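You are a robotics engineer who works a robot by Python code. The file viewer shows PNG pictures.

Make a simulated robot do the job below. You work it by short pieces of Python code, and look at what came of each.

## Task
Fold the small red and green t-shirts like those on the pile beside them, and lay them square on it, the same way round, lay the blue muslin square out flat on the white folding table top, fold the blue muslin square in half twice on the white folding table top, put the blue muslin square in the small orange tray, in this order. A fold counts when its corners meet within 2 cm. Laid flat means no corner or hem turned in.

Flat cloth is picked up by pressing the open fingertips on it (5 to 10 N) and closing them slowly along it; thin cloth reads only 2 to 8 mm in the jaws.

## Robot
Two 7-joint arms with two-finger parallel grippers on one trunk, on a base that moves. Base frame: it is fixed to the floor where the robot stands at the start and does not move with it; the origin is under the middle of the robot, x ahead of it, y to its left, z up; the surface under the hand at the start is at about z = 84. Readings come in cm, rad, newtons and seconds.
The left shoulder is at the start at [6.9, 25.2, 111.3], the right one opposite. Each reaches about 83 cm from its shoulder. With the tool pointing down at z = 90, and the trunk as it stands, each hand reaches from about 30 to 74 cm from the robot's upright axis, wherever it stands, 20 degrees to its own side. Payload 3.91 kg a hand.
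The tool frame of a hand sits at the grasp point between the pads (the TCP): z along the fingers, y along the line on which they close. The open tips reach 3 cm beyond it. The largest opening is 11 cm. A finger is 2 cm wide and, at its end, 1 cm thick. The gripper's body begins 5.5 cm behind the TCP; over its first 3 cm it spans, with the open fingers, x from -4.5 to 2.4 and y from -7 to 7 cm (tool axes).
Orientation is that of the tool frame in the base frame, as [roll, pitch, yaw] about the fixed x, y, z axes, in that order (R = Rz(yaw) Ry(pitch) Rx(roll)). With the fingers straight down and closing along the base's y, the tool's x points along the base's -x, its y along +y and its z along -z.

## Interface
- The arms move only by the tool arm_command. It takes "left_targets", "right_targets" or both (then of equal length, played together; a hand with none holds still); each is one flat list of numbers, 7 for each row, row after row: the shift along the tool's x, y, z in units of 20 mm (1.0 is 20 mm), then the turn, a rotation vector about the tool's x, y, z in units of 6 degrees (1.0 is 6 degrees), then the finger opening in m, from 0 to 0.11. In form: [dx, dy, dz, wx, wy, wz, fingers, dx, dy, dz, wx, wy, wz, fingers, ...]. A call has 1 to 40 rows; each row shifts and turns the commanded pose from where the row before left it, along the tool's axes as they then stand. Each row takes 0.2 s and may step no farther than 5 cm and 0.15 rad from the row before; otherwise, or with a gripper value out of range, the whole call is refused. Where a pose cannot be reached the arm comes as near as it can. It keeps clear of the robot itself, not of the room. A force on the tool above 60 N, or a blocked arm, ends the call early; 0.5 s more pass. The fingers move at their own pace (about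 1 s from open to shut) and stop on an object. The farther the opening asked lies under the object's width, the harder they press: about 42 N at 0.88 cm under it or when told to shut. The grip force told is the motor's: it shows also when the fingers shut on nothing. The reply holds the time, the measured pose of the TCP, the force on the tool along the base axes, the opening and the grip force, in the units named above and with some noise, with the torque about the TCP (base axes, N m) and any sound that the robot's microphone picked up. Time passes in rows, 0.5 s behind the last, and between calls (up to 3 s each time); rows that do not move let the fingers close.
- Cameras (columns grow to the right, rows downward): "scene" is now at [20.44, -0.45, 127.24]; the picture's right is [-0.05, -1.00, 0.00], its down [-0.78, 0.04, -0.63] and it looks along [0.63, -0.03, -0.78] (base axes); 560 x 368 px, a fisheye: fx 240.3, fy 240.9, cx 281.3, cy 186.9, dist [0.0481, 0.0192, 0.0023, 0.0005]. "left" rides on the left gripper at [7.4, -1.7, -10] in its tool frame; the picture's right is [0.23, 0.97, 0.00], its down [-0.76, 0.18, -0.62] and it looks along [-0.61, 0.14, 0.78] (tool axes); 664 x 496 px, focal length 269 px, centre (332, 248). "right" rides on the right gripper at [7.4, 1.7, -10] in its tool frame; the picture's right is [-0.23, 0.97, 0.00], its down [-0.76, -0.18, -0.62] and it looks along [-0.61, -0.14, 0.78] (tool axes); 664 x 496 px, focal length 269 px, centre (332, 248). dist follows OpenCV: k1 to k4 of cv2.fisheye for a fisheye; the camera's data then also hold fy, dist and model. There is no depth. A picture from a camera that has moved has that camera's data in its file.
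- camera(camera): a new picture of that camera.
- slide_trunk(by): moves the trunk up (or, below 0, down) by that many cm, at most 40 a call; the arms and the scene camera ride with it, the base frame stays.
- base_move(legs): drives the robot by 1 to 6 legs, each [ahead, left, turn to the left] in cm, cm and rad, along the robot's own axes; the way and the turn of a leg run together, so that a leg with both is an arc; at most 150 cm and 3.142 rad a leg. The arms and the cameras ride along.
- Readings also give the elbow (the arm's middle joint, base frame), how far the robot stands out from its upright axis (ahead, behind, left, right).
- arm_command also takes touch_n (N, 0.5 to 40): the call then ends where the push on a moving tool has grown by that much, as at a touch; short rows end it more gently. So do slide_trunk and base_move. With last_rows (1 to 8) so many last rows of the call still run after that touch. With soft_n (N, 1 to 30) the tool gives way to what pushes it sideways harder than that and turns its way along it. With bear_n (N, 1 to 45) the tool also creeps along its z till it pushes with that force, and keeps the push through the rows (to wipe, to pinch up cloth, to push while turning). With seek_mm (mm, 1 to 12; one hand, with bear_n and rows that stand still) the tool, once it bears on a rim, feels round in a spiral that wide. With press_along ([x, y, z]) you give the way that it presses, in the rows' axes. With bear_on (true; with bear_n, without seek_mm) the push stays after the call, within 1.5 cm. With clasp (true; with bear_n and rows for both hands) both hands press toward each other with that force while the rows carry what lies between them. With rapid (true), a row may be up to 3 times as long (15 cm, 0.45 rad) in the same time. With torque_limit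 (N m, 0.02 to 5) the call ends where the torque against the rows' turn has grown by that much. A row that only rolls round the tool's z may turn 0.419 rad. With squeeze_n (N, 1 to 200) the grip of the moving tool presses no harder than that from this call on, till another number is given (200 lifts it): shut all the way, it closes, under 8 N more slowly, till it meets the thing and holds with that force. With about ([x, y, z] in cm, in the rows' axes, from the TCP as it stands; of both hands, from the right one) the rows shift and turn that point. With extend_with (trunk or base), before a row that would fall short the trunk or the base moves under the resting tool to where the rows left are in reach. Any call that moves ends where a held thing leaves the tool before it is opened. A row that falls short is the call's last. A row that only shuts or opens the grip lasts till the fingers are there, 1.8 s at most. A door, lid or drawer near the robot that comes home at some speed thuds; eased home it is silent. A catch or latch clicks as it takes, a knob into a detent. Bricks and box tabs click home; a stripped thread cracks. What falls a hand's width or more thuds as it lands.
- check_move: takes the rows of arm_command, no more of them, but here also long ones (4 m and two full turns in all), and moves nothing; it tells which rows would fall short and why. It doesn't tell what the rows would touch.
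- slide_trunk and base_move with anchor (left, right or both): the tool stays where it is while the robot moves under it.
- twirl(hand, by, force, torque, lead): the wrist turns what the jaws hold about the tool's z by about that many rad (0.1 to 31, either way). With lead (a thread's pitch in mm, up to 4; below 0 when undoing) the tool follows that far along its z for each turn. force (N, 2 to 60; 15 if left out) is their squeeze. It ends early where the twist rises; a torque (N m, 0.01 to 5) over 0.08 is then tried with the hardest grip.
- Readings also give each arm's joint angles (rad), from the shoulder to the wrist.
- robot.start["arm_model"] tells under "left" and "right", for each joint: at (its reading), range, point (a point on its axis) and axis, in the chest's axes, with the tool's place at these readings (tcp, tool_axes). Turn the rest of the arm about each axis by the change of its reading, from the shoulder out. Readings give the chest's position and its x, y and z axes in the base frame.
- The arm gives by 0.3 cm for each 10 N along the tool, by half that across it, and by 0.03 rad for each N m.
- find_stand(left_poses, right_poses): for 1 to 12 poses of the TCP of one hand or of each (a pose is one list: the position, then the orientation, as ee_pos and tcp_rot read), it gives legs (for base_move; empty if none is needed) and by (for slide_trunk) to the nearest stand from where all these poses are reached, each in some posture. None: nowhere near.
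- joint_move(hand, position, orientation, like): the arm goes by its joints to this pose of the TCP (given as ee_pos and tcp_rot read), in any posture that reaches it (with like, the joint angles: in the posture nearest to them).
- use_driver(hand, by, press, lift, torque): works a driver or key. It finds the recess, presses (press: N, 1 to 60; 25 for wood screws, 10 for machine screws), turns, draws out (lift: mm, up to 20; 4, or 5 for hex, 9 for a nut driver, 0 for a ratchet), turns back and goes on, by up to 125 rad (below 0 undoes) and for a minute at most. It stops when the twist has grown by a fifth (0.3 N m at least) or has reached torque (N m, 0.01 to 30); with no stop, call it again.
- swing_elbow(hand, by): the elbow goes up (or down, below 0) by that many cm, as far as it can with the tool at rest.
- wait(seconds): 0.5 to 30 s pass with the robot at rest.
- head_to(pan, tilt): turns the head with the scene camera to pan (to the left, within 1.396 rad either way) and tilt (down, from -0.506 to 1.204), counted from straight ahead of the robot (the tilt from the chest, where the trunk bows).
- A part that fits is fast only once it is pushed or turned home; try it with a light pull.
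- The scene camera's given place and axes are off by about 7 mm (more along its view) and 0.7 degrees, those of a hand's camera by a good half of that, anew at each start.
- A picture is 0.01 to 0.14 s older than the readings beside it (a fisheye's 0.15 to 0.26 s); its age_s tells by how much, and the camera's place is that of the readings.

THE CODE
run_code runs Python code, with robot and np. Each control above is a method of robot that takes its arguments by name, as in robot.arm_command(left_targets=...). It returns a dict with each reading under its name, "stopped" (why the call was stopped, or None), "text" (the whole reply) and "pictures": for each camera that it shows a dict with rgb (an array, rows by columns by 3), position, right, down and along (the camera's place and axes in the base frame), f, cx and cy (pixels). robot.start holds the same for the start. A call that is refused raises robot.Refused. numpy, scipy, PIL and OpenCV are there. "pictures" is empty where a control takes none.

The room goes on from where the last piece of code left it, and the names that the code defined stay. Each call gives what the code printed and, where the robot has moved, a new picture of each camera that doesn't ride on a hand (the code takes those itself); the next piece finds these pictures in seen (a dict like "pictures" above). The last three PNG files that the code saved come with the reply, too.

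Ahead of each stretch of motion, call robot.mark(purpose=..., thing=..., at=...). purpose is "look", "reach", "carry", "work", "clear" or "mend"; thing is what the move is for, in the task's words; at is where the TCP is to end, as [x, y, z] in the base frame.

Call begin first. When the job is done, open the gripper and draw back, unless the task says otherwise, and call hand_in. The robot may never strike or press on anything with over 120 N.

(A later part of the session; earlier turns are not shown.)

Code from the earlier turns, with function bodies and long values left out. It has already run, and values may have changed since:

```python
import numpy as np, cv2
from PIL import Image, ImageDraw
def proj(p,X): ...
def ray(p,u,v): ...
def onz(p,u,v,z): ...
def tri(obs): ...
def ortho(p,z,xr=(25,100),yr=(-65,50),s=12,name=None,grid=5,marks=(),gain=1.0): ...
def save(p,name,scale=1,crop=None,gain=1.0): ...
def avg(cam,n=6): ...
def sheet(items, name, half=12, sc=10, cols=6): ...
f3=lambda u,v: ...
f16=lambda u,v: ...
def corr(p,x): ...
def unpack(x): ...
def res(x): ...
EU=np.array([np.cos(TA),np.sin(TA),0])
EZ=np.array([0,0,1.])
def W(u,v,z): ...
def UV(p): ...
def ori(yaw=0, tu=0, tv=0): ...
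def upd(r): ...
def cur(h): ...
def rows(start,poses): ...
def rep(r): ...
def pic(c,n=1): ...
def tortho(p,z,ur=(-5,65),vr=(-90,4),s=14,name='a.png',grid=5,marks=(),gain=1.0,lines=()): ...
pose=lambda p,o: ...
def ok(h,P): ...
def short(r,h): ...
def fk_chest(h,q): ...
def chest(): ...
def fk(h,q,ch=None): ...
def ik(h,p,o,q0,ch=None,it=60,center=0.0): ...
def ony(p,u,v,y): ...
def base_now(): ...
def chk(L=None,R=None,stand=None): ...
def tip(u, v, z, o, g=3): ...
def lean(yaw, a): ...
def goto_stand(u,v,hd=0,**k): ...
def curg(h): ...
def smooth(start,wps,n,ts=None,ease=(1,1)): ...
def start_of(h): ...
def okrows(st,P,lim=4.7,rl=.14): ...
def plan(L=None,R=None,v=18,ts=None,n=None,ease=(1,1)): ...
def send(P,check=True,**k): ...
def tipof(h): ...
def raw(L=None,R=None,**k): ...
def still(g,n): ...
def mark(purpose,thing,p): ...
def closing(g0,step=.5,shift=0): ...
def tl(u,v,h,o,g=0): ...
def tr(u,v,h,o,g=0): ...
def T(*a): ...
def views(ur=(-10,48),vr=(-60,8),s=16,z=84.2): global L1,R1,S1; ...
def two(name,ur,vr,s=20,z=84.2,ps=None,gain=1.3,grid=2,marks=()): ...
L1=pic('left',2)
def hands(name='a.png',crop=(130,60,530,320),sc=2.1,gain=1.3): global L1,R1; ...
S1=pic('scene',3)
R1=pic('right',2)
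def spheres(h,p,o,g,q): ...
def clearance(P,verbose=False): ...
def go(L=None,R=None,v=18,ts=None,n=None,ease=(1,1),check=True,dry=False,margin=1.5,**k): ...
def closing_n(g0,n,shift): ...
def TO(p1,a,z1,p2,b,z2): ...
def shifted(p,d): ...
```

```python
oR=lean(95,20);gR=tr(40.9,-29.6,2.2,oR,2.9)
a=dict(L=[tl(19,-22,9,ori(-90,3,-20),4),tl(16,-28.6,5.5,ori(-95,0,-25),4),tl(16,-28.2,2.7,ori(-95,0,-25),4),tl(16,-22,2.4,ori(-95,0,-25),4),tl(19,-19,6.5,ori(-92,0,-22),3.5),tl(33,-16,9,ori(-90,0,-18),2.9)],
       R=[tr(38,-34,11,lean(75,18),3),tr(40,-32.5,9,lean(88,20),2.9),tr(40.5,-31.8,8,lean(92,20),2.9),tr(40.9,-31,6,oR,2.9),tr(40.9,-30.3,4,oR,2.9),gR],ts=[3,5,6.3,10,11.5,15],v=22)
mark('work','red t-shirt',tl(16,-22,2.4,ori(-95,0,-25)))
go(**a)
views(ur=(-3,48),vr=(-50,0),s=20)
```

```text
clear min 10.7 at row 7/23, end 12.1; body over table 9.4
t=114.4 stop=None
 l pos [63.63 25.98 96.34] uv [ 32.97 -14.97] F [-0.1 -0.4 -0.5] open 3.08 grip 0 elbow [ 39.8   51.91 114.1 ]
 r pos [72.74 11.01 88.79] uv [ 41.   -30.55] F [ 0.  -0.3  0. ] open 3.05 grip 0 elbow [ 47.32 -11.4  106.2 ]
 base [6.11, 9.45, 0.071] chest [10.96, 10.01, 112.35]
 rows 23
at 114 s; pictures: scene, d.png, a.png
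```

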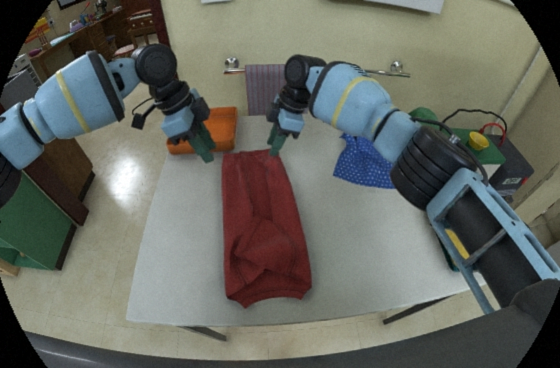

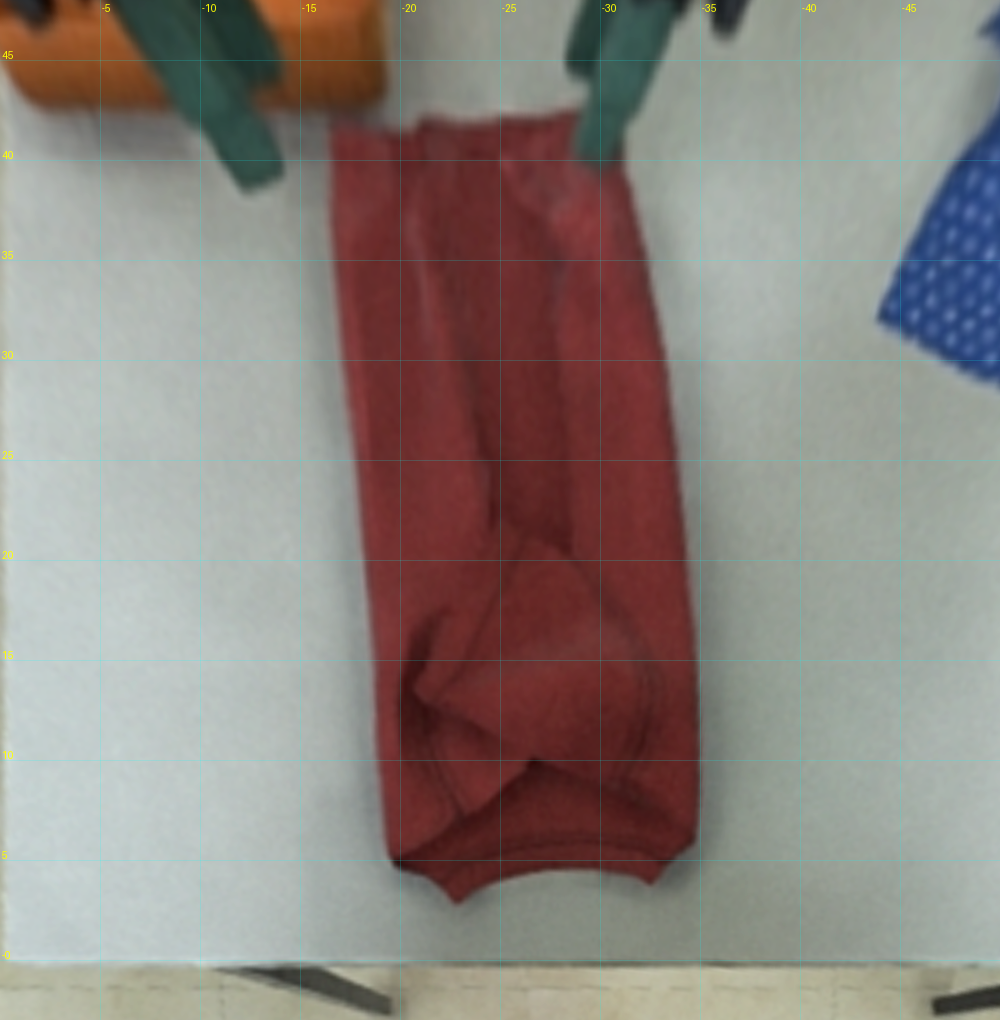

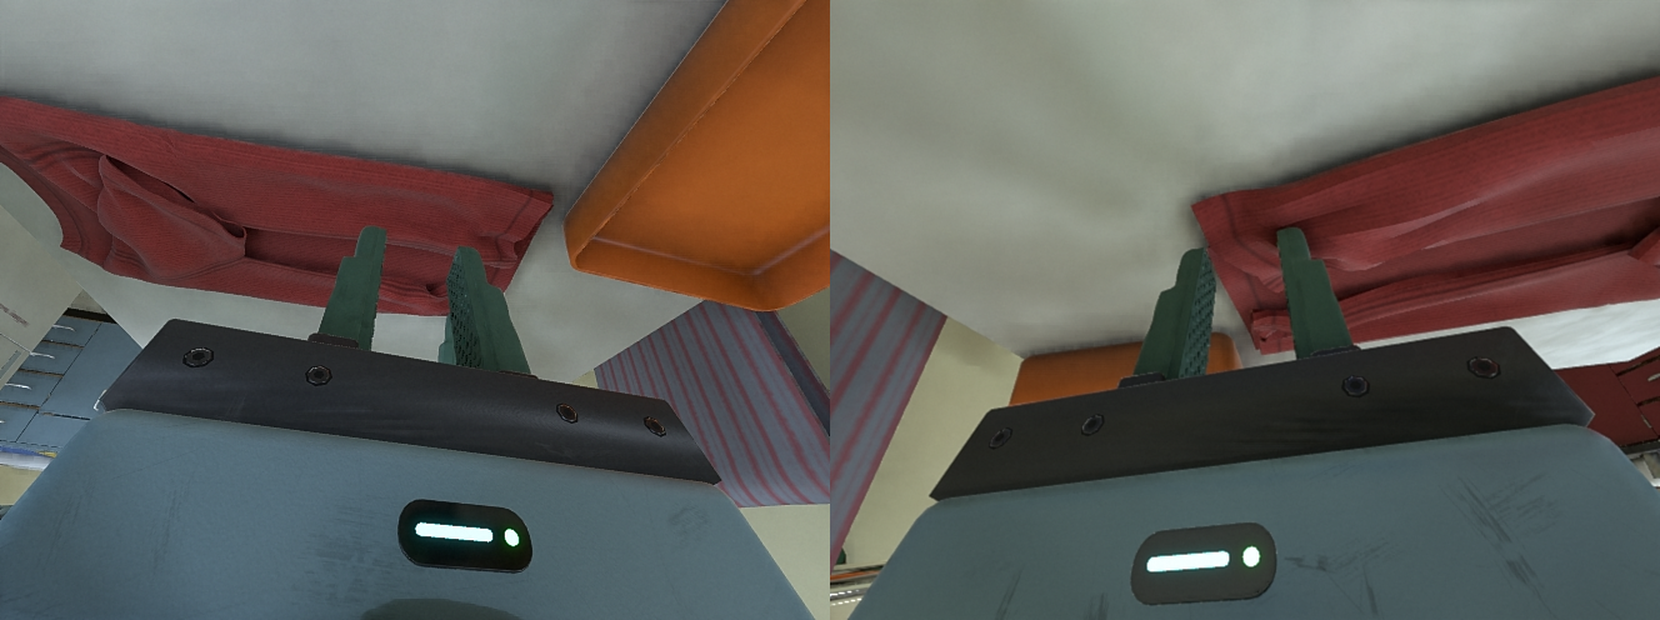

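```python
mark('reach','red t-shirt',tr(40.8,-28.8,0,oR))
r=raw(R=still(3.05,10)+closing_n(3.05,5,.7),bear_n=7)
hands('b.png')
t=tipof('right')
mark('work','red t-shirt',tr(t[0]-.1,t[1]-3.3,1,lean(90,20)))
oL=lean(-90,18)
go(R=[tr(t[0],t[1]-.8,1.0,lean(94,20)),tr(t[0]-.1,t[1]-3.3,1.0,lean(90,20))],L=[tl(36,-17.5,8,oL,3.0),tl(39.5,-20,6.5,oL,3.0)],ts=[1,2.5],v=10)
views(ur=(-3,48),vr=(-50,0),s=20)
```

```text
t=117.9 stop=None
 l pos [63.59 26.   96.37] uv [ 32.93 -14.95] F [ 0.3 -0.5 -0.2] open 3.08 grip 0 elbow [ 39.8   51.91 114.1 ]
 r pos [71.74 11.6  87.31] uv [ 40.04 -29.89] F [1.6 0.1 7.2] open 0.30 grip 42 elbow [ 47.2  -12.2  104.89]
 base [6.12, 9.45, 0.071] chest [10.93, 10.01, 112.36]
 tips [ 32.93 -15.87  93.52] [ 39.95 -28.85  84.5 ]
clear min 10.2 at row 4/6, end 10.5; body over table 8.0
t=119.6 stop=None
 l pos [70.43 22.35 93.79] uv [ 39.5  -19.07] F [ 0.2 -0.4  0. ] open 3.08 grip 0 elbow [ 43.31  43.59 112.1 ]
 r pos [71.58  8.44 87.36] uv [ 39.66 -33.03] F [-0.2  0.8  3.3] open 0.30 grip 42 elbow [ 47.12 -16.11 103.99]
 base [6.11, 9.45, 0.071] chest [10.95, 10.02, 112.35]
 rows 6
at 120 s; pictures: scene, b.png, d.png, a.png
```

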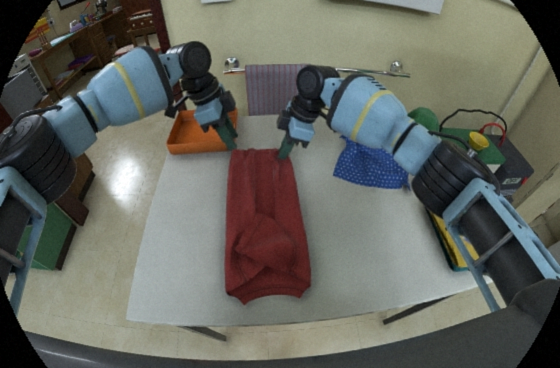

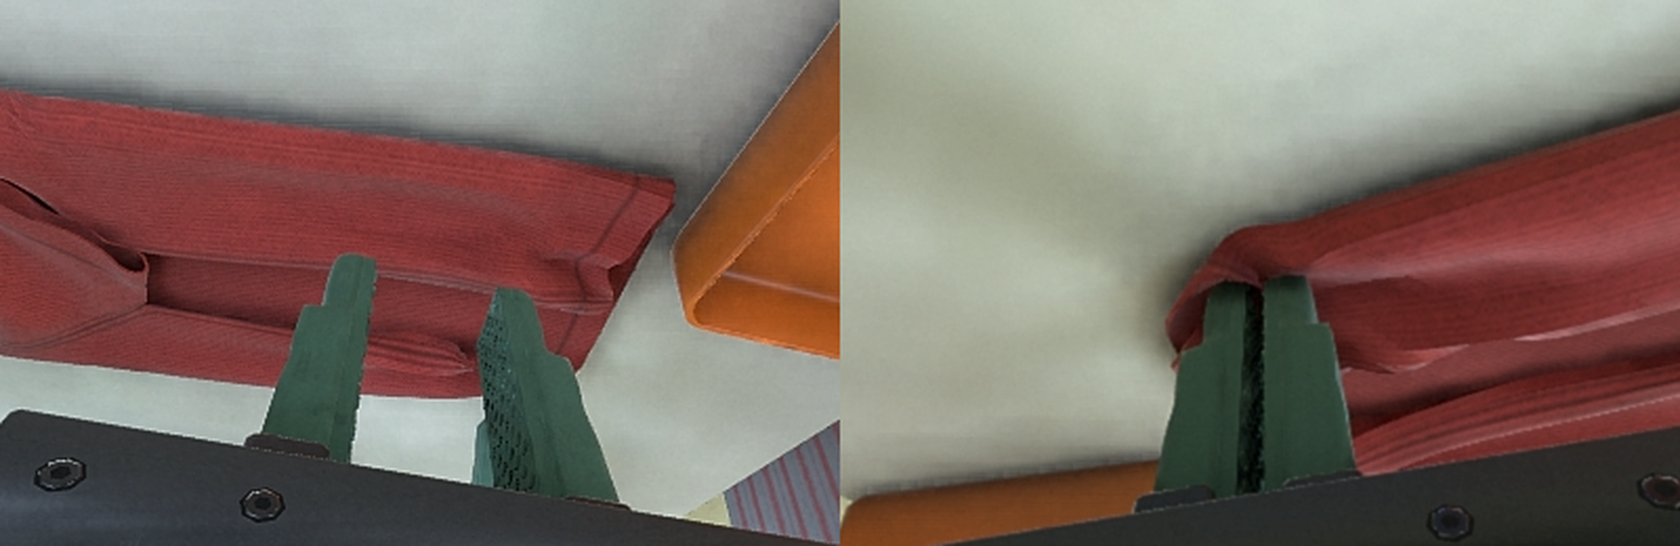

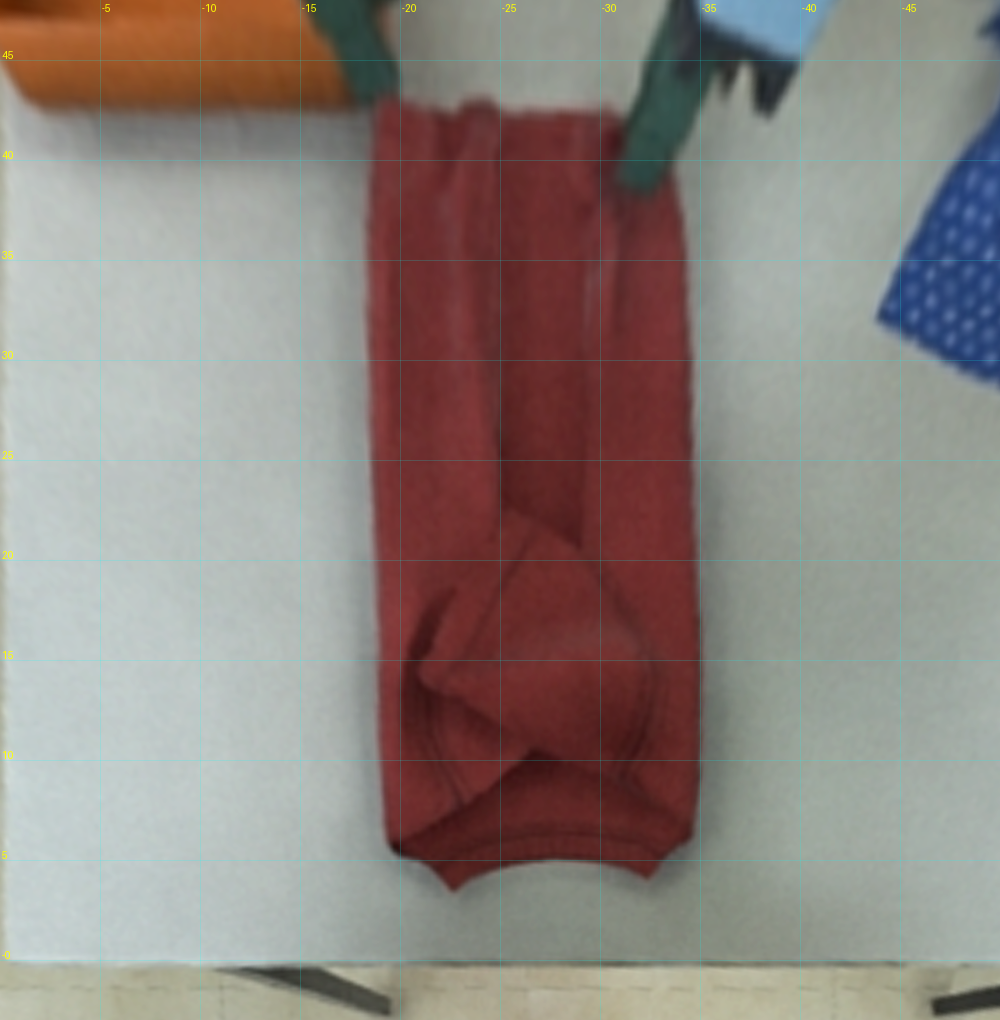

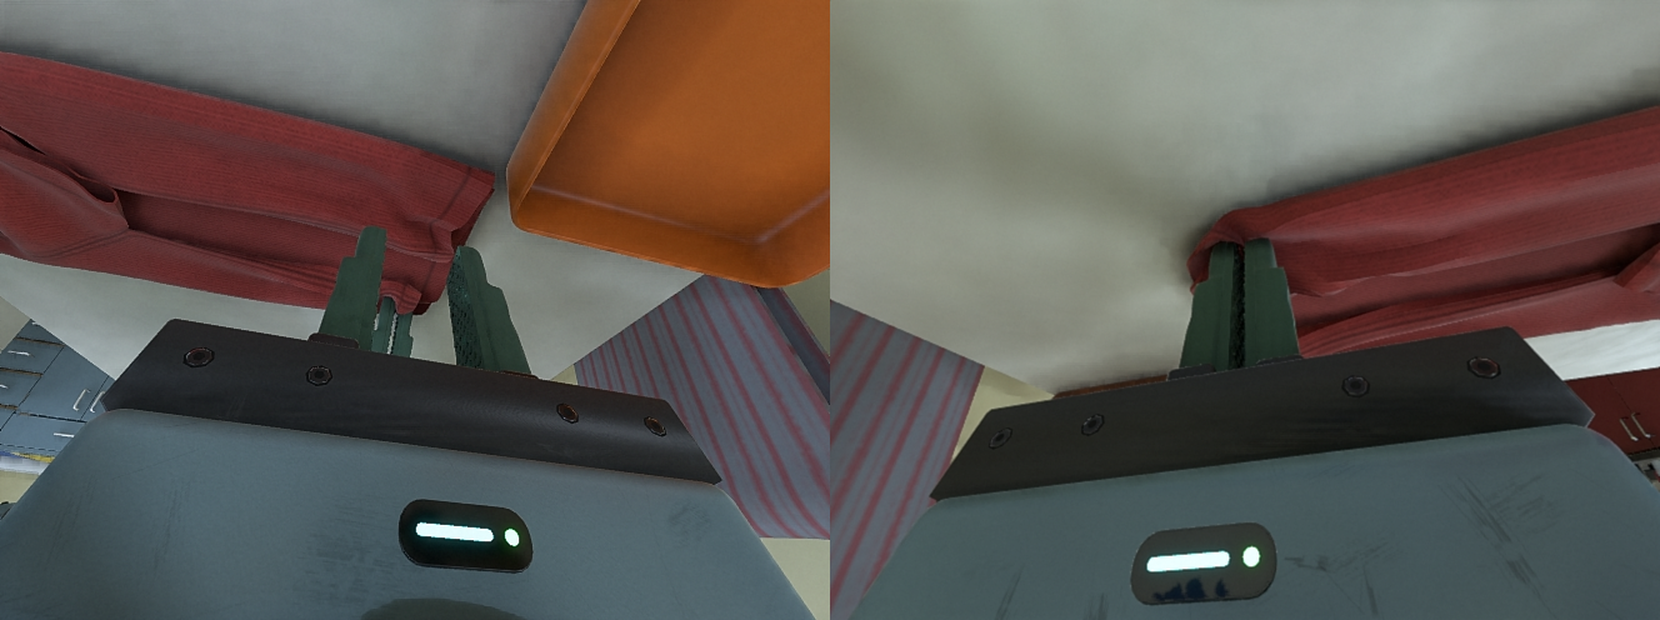

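```python
two('a.png',(32,50),(-36,-14),s=36,ps=(L1,),z=85.0,grid=1)
save(L1,'b.png',7,crop=(240,110,440,290),gain=1.5)
print(tipof('left'),tipof('right'))
```

```text
[ 39.49 -20.    90.94] [ 39.66 -32.02  84.54]
at 120 s; pictures: a.png, b.png
```

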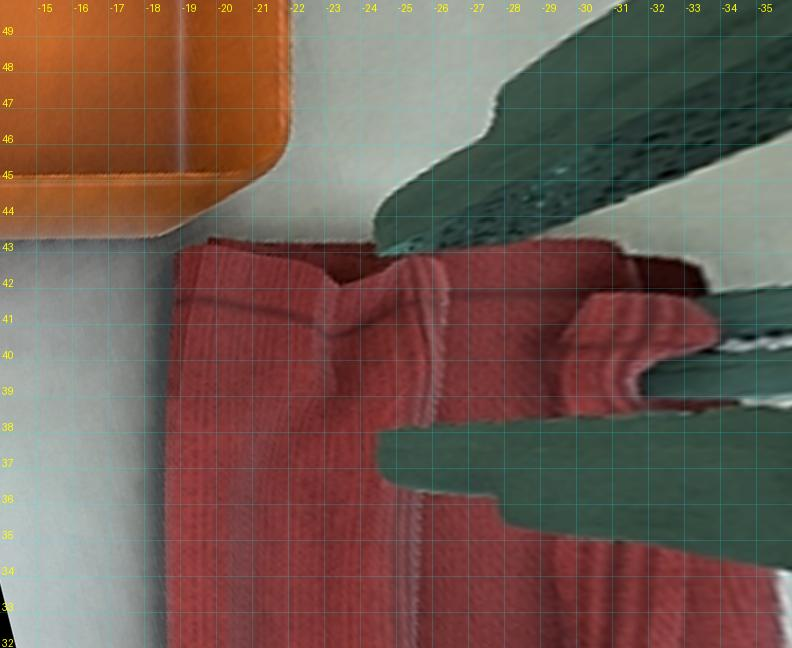

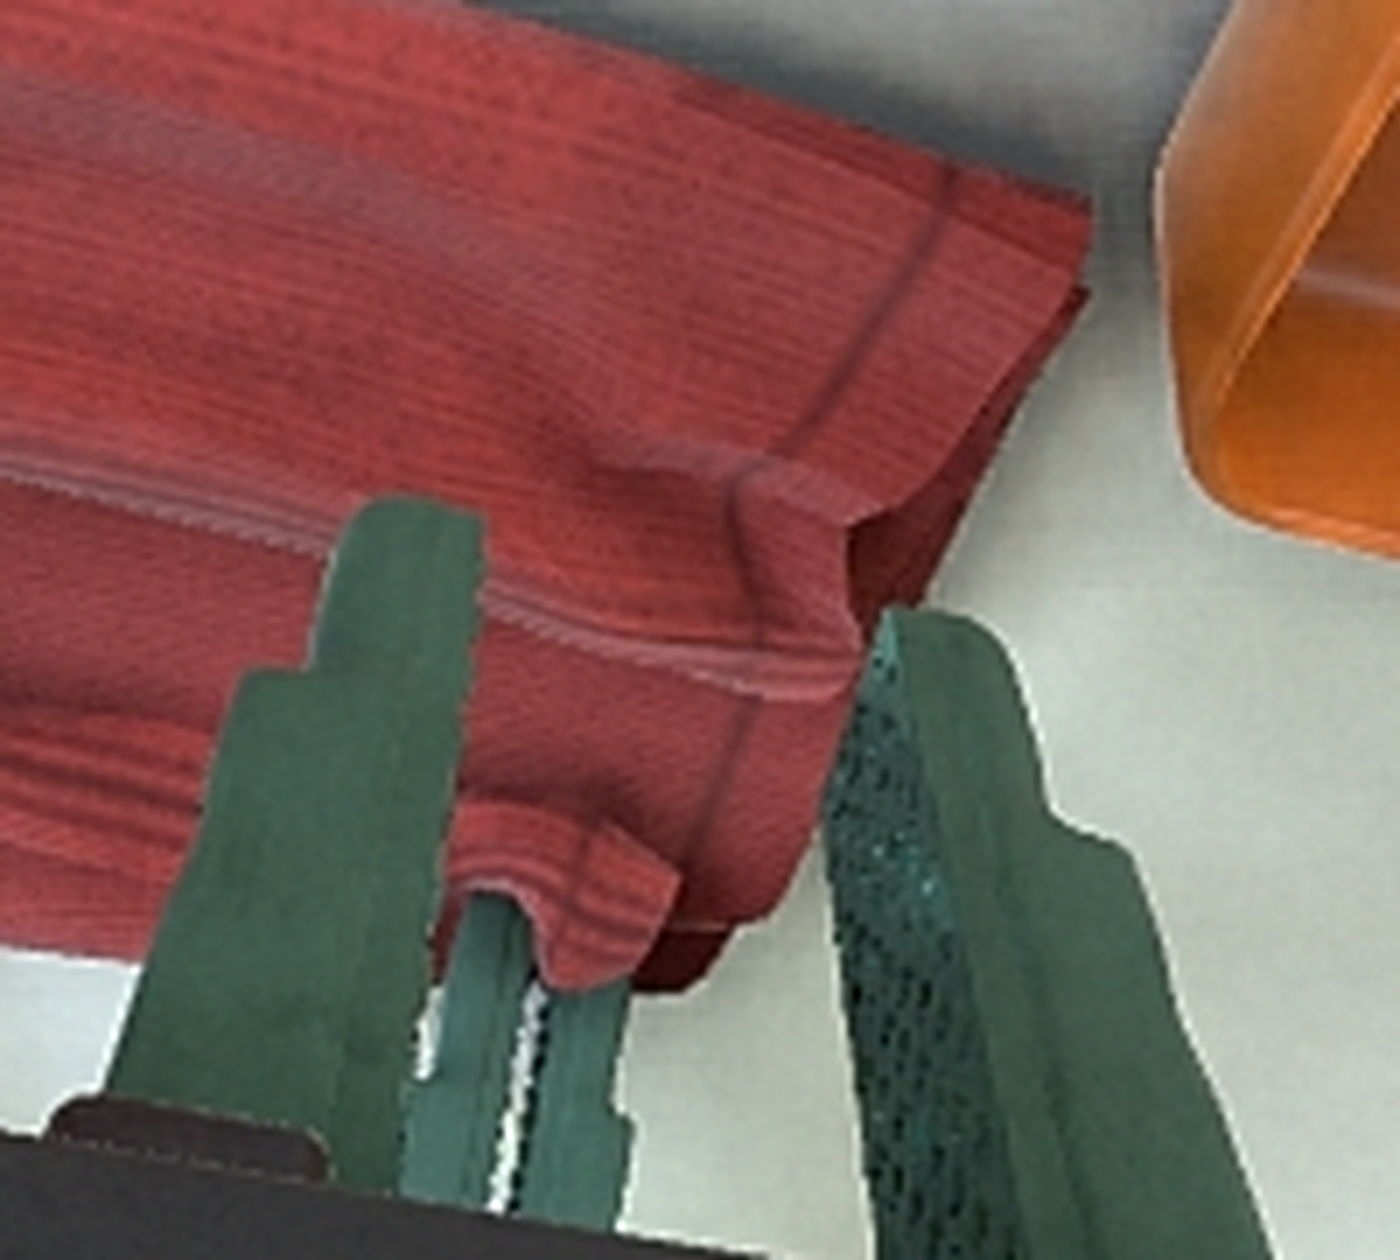

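```python
mark('reach','red t-shirt',tl(40.6,-21.8,0,oL))
go(L=[tl(40.6,-20.7,3.8,oL,2.7),tl(40.6,-21.2,2.0,oL,2.7)],v=10)
r=raw(L=still(2.7,8)+closing_n(2.7,5,-.7),bear_n=8)
hands()
```

```text
clear min 8.4 at row 4/4, end 8.4; body over table 8.0
t=120.7 stop=None
 l pos [71.62 21.15 89.39] uv [ 40.6  -20.35] F [-0.1 -0.3 -0.2] open 2.77 grip 0 elbow [ 43.81  40.98 109.89]
 r pos [71.58  8.41 87.38] uv [ 39.65 -33.06] F [0.  0.8 3.1] open 0.30 grip 42 elbow [ 47.12 -16.11 103.99]
 base [6.11, 9.45, 0.071] chest [10.98, 10.04, 112.26]
 rows 4
t=123.9 stop=None
 l pos [70.89 20.52 88.07] uv [ 39.82 -20.93] F [ 2.4 -0.3  8.4] open 0.25 grip 37 elbow [ 43.68  41.7  109.11]
 r pos [71.55  8.39 87.38] uv [ 39.62 -33.08] F [0.3 0.7 3. ] open 0.30 grip 42 elbow [ 47.12 -16.11 103.99]
 base [6.12, 9.45, 0.071] chest [10.93, 10.02, 112.26]
 tips [ 39.85 -21.87  85.22] [ 39.62 -32.06  84.56]
at 124 s; pictures: scene, a.png
```

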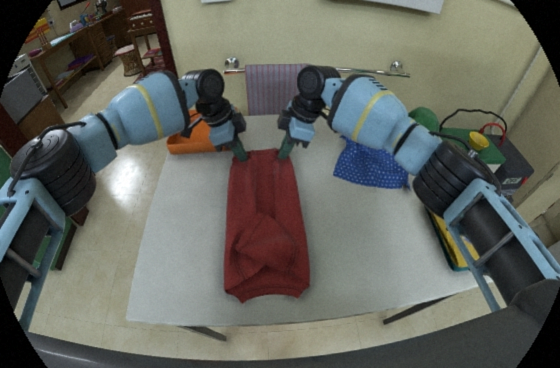

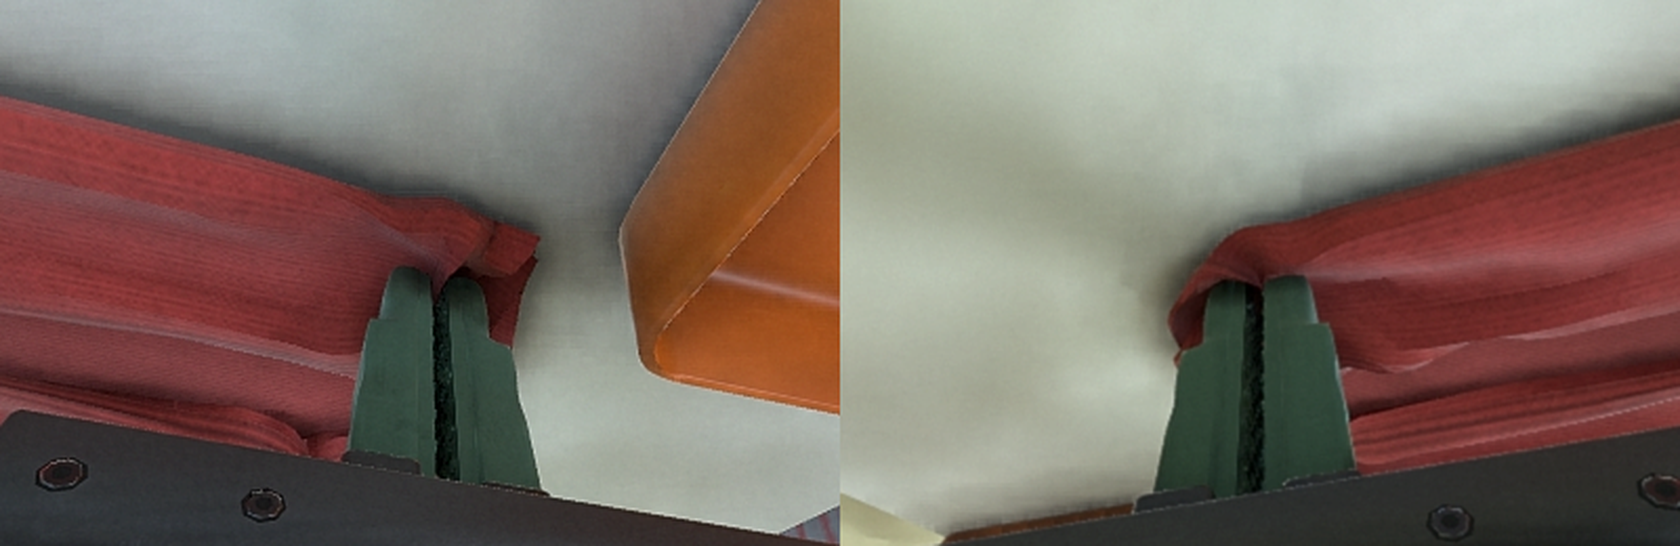

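```python
pp=[(39,2.8,0),(37,6.5,0),(32,11.3,0),(24,14,3),(16,11.5,6),(10,6.5,8),(7.8,3.0,8)]
mark('work','red t-shirt',tr(7.8,-32.3,3,ori(90,8,20)))
go(L=[tl(u+.4,-21.9,h,ori(-90,a,-18)) for u,h,a in pp],R=[tr(u,-32.3,h,ori(90,a,20)) for u,h,a in pp],v=11)
views(ur=(-3,35),vr=(-50,-5),s=22,z=85)
```

```text
clear min 7.6 at row 20/22, end 7.6; body over table 8.7
t=128.7 stop=None
 l pos [38.82 18.33 90.2 ] uv [  7.68 -20.84] F [ 0.5 -0.9 -0.2] open 0.25 grip 36 elbow [ 38.31  54.27 113.29]
 r pos [39.52  5.79 89.47] uv [  7.49 -33.4 ] F [ 0.2 -0.1  0. ] open 0.30 grip 42 elbow [ 41.9  -30.61 100.  ]
 base [6.12, 9.45, 0.071] chest [11.0, 10.03, 112.26]
 rows 22
at 129 s; pictures: scene, d.png, a.png
```

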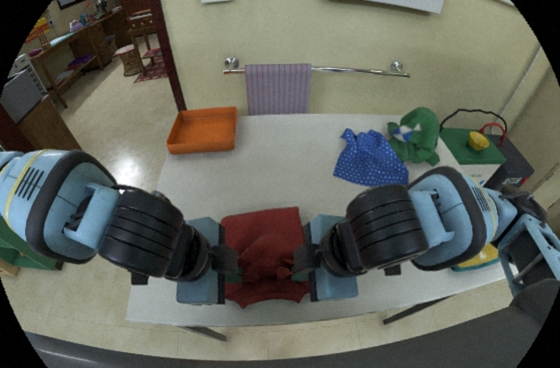

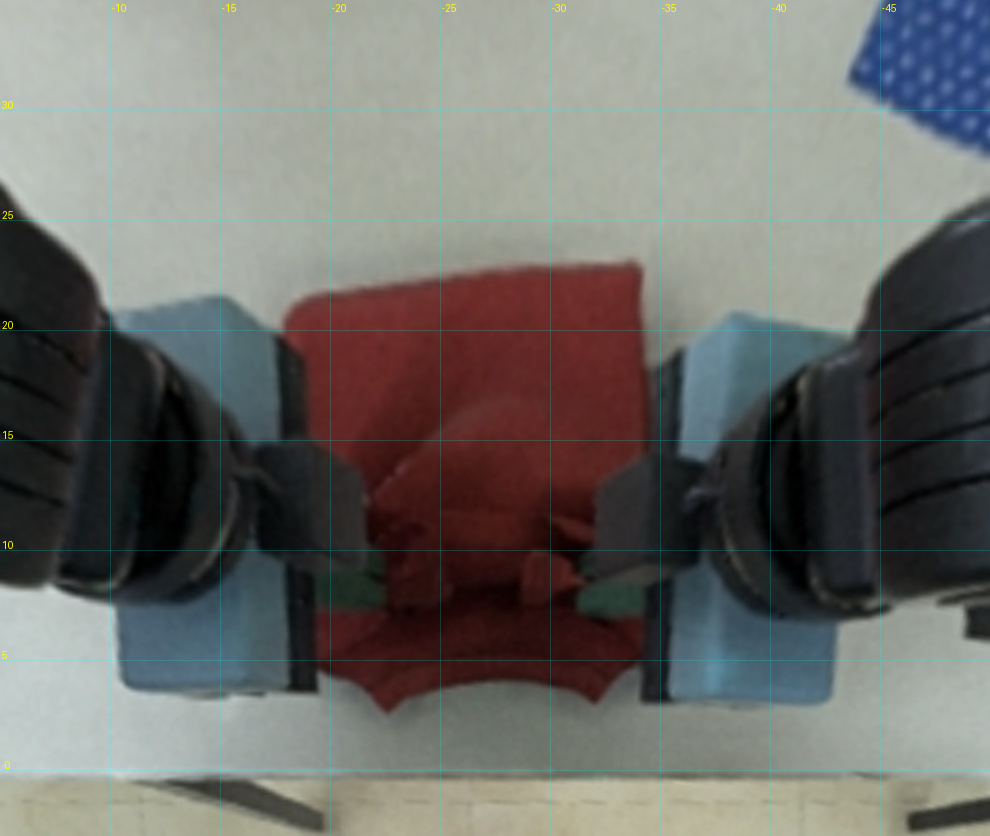

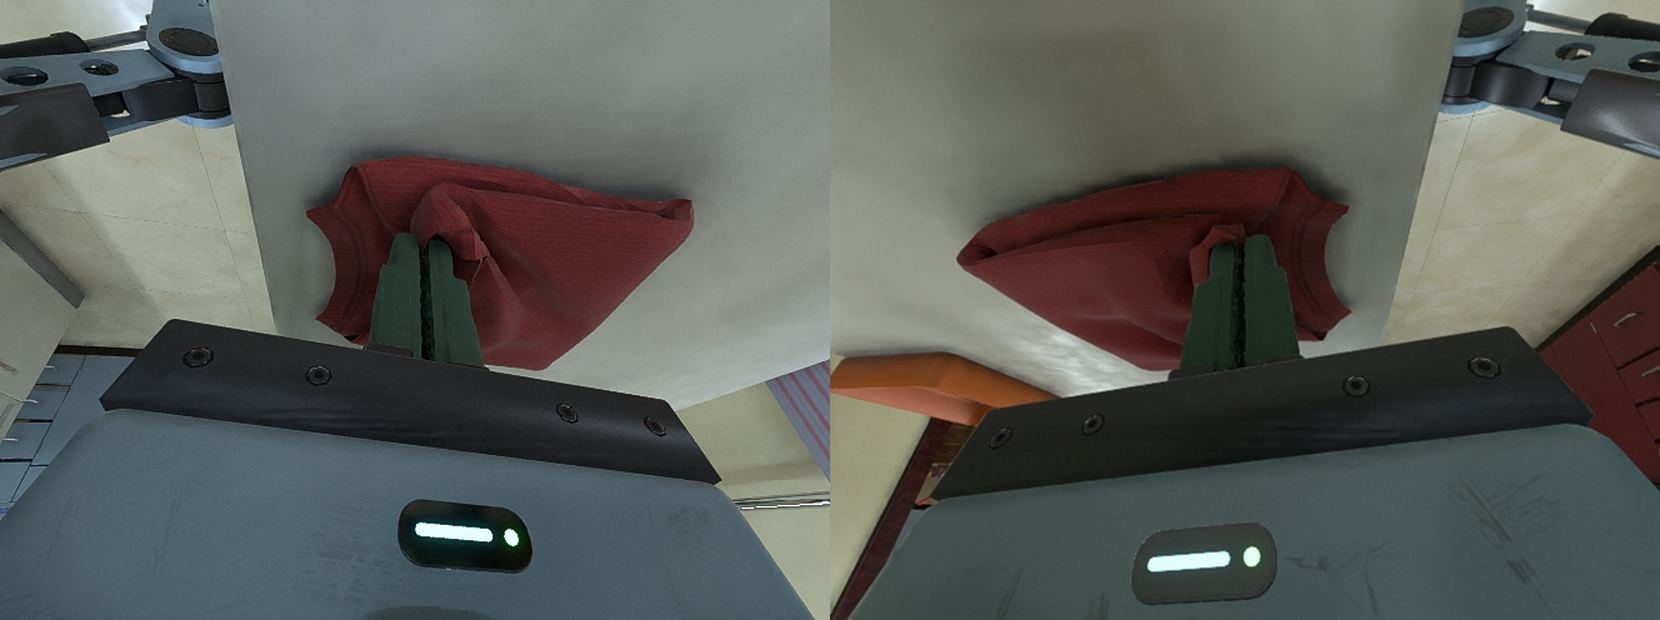

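```python
mark('clear','red t-shirt',tr(15,-32.3,7,ori(90,8,20)))
pp=[(7.2,3.0,2.0),(7.0,4.0,2.6),(8.5,7,2.6),(14,7.5,1.5)]
go(L=[tl(u+.4,-21.9,h,ori(-90,8,-18),g) for u,h,g in pp],R=[tr(u,-32.3,h,ori(90,8,20),g) for u,h,g in pp],ts=[2.5,3.7,5.5,9],n=12)
views(ur=(-3,35),vr=(-50,-5),s=22,z=85.5)
hands(crop=(150,20,550,300))
```

```text
clear min 7.6 at row 4/12, end 7.6; body over table 9.4
t=131.5 stop=None
 l pos [45.11 18.61 94.82] uv [ 13.97 -21.  ] F [ 0.2 -1.1 -0.5] open 1.55 grip 0 elbow [ 37.79  54.68 115.82]
 r pos [45.59  6.24 94.09] uv [ 13.58 -33.38] F [-0.4 -0.4 -0.1] open 1.48 grip 0 elbow [ 42.99 -30.   103.19]
 base [6.11, 9.45, 0.071] chest [10.89, 9.99, 112.77]
 rows 12
at 132 s; pictures: scene, d.png, a.png
```

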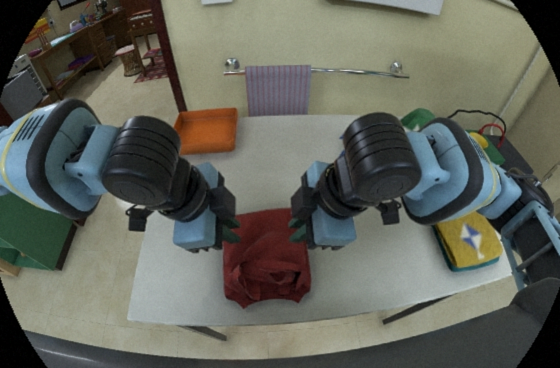

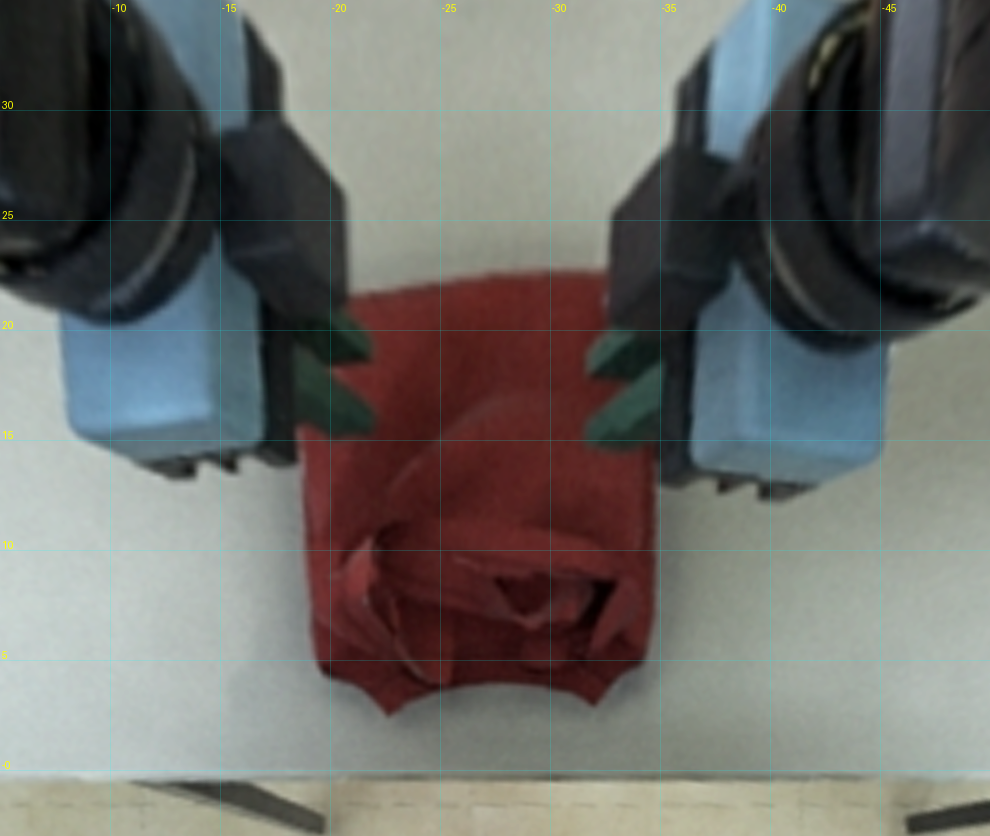

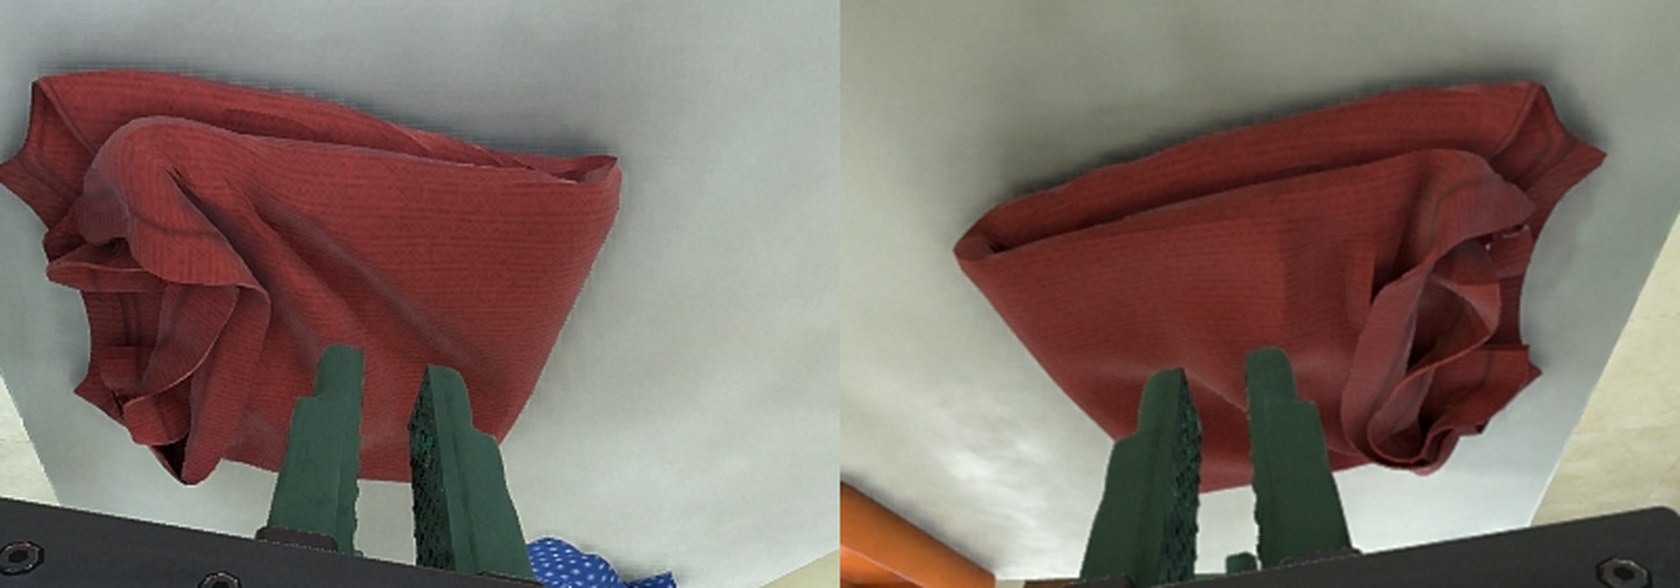

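```python
LOFF=-(0.6*EU+0.7*EZ)  # left readings -> right/scene frame
def sweep(ps,zs,ur,vr,name,s=22):
    rows_=[]
    for z in zs:
        ims=[]
        for p in ps:
            tortho(p,z,ur=ur,vr=vr,s=s,name='tmp.jpg',gain=1.4,grid=2);im=Image.open('tmp.jpg').copy();ImageDraw.Draw(im).text((30,20),'z=%g'%z,fill=(0,0,255));ims.append(np.array(im))
        rows_.append(np.hstack(ims))
    Image.fromarray(np.vstack(rows_)).save(name)
sweep((shifted(L1,LOFF),S1,R1),(85.5,87,88.5),(1,19),(-38,-16),'a.png',s=24)
```

```text
at 132 s; pictures: a.png
```

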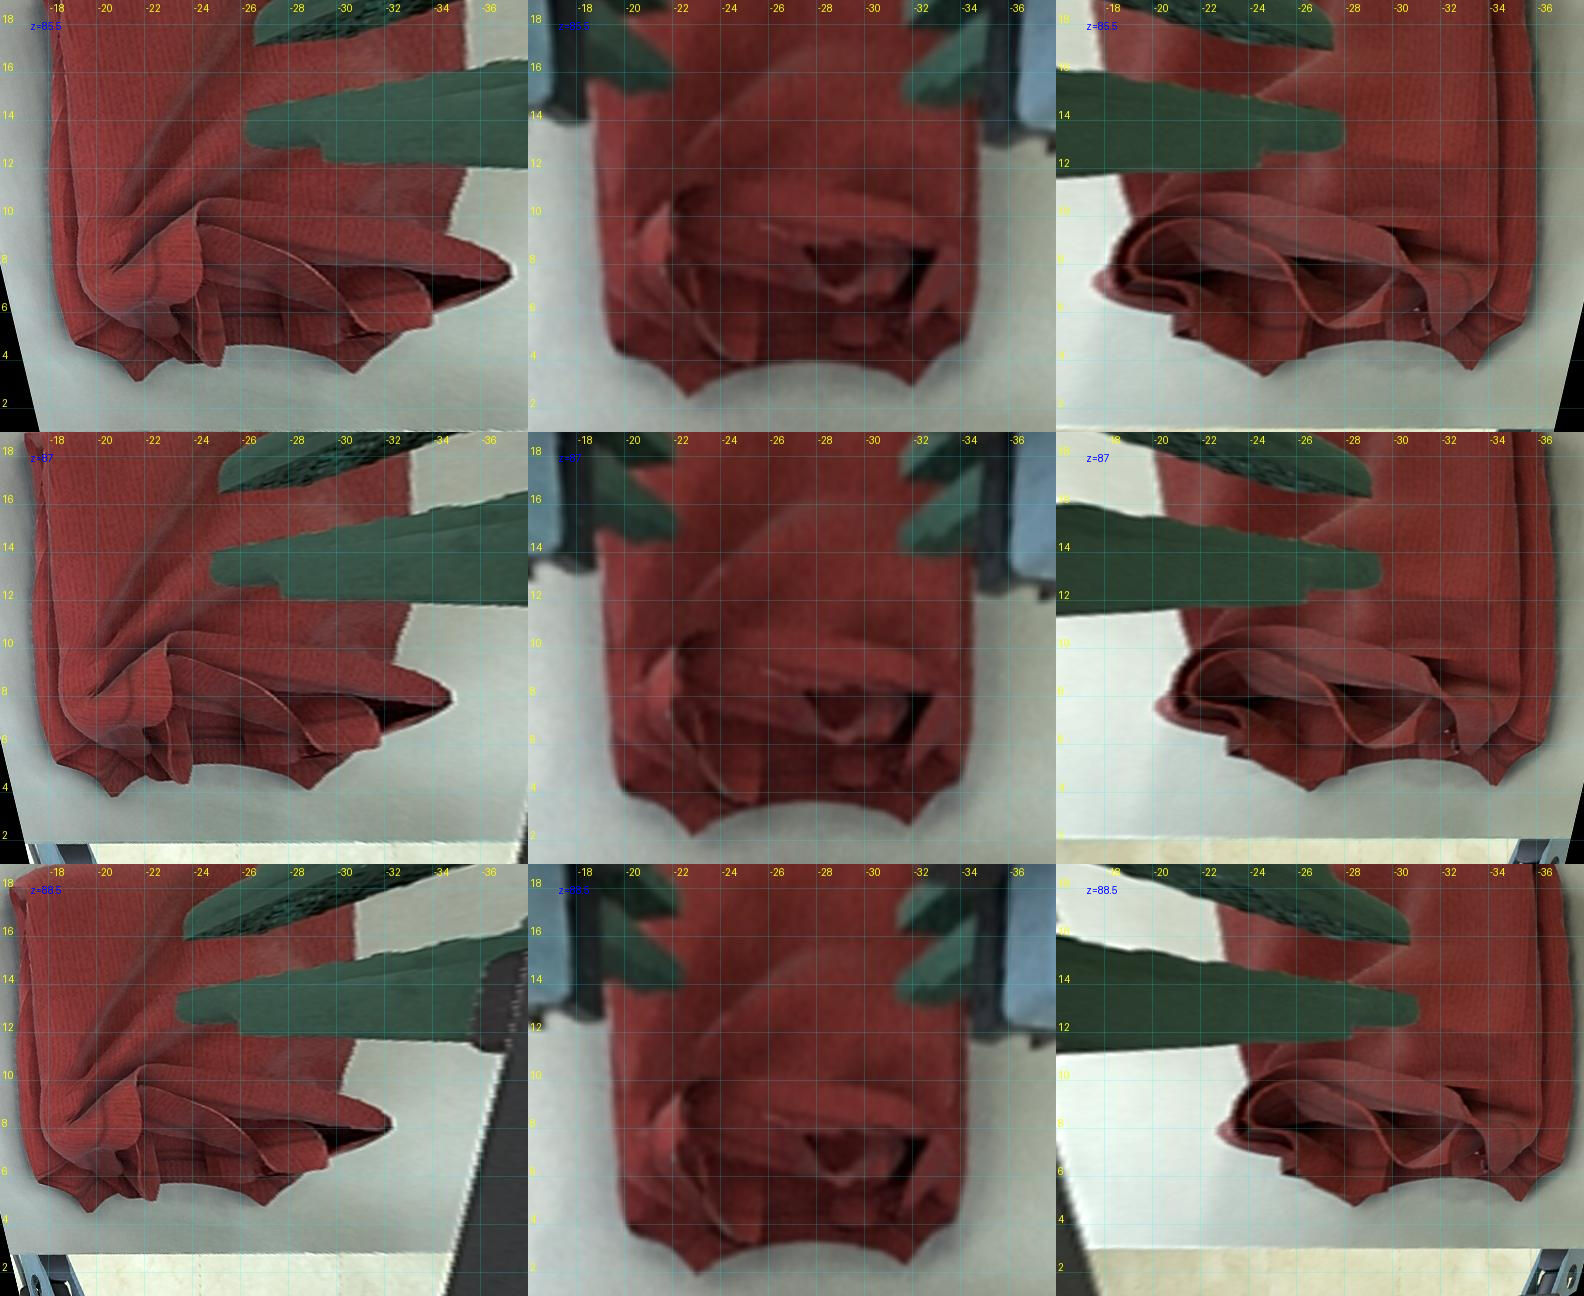

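```python
mark('work','red t-shirt',tr(5.5,-31,1.8,ori(90,5,22)))
pp=[(14.2,3.6,8,1.5),(13.0,2.55,8,1.5),(9.5,2.4,8,1.5),(5.3,1.9,3,1.5),(5.2,5,3,1.5),(14,10,-6,3)]
go(L=[tl(u+.5,-23.3+(1.3 if h>8 else 0),h,ori(-90,a,-22),g) for u,h,a,g in pp],R=[tr(u,-31-(1.3 if h>8 else 0),h,ori(90,a,22),g) for u,h,a,g in pp],ts=[3,4.5,8.5,13,15,20],v=16)
views(ur=(-3,35),vr=(-50,-5),s=22,z=85.5)
hands(crop=(120,20,560,300),sc=1.9)
```

```text
clear min 5.8 at row 4/17, end 8.4; body over table 8.3
t=135.5 stop=None
 l pos [45.96 18.79 97.26] uv [ 14.84 -20.89] F [ 0.2 -0.6 -0.1] open 2.90 grip 0 elbow [ 37.5  55.2 114.6]
 r pos [46.25  6.31 96.64] uv [ 14.24 -33.35] F [-0.2 -0.2 -0.2] open 3.12 grip 0 elbow [ 43.39 -29.19 103.39]
 base [6.11, 9.45, 0.071] chest [10.82, 10.0, 113.03]
 rows 17
at 136 s; pictures: scene, d.png, a.png
```

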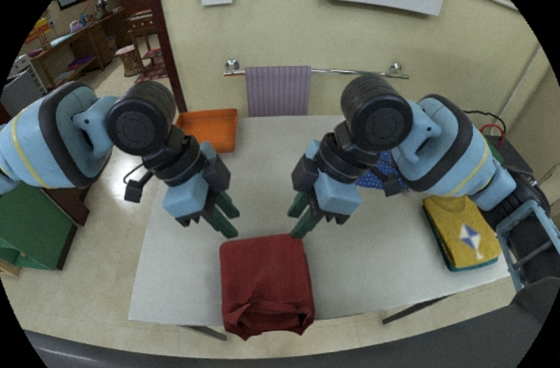

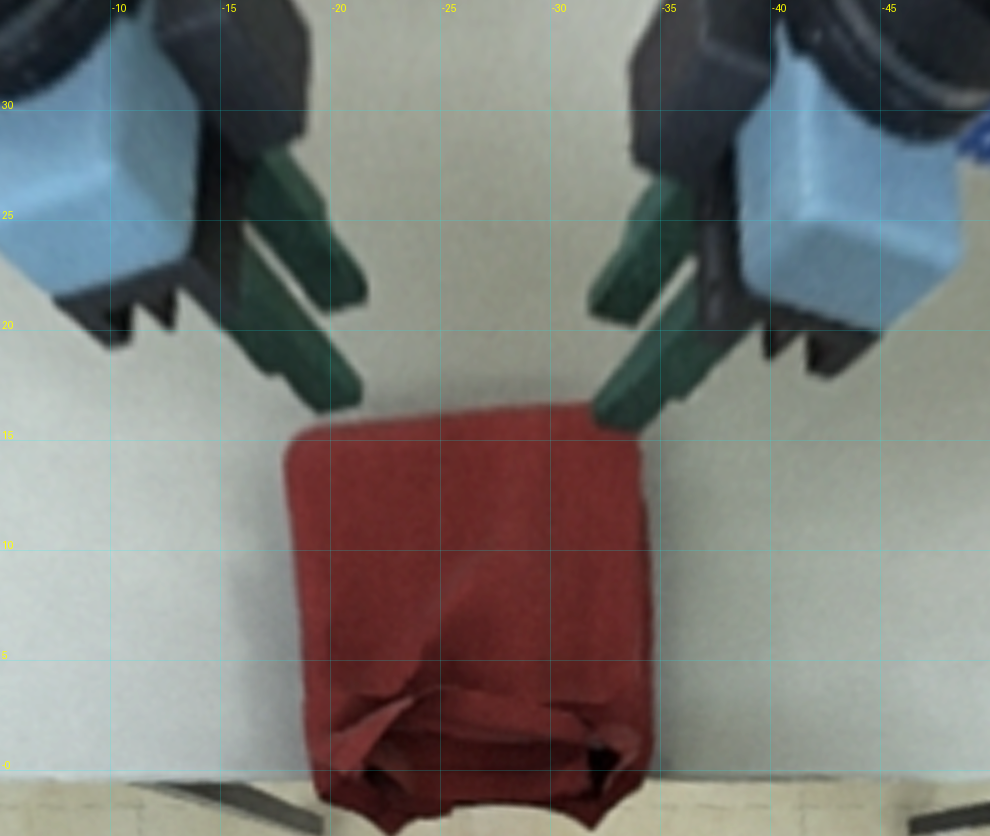

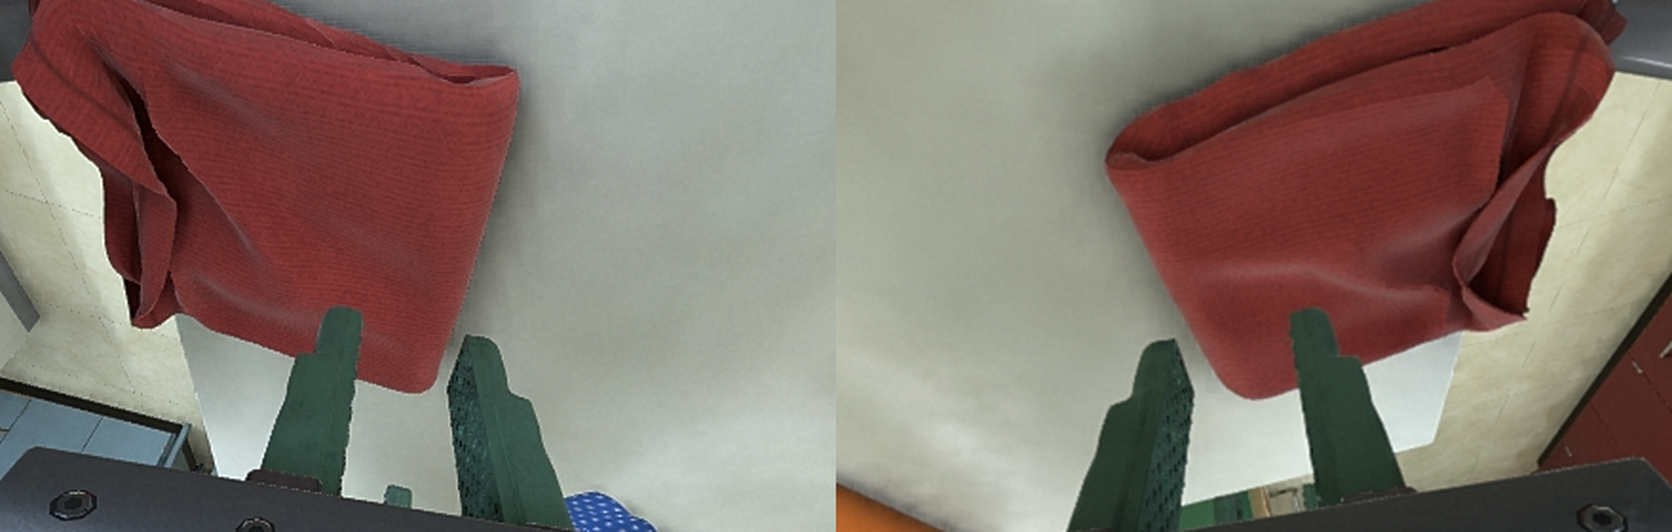

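```python
sweep((shifted(L1,LOFF),S1,R1),(84.8,86),(0,20),(-38,-16),'a.png',s=24)
```

```text
at 136 s; pictures: a.png
```

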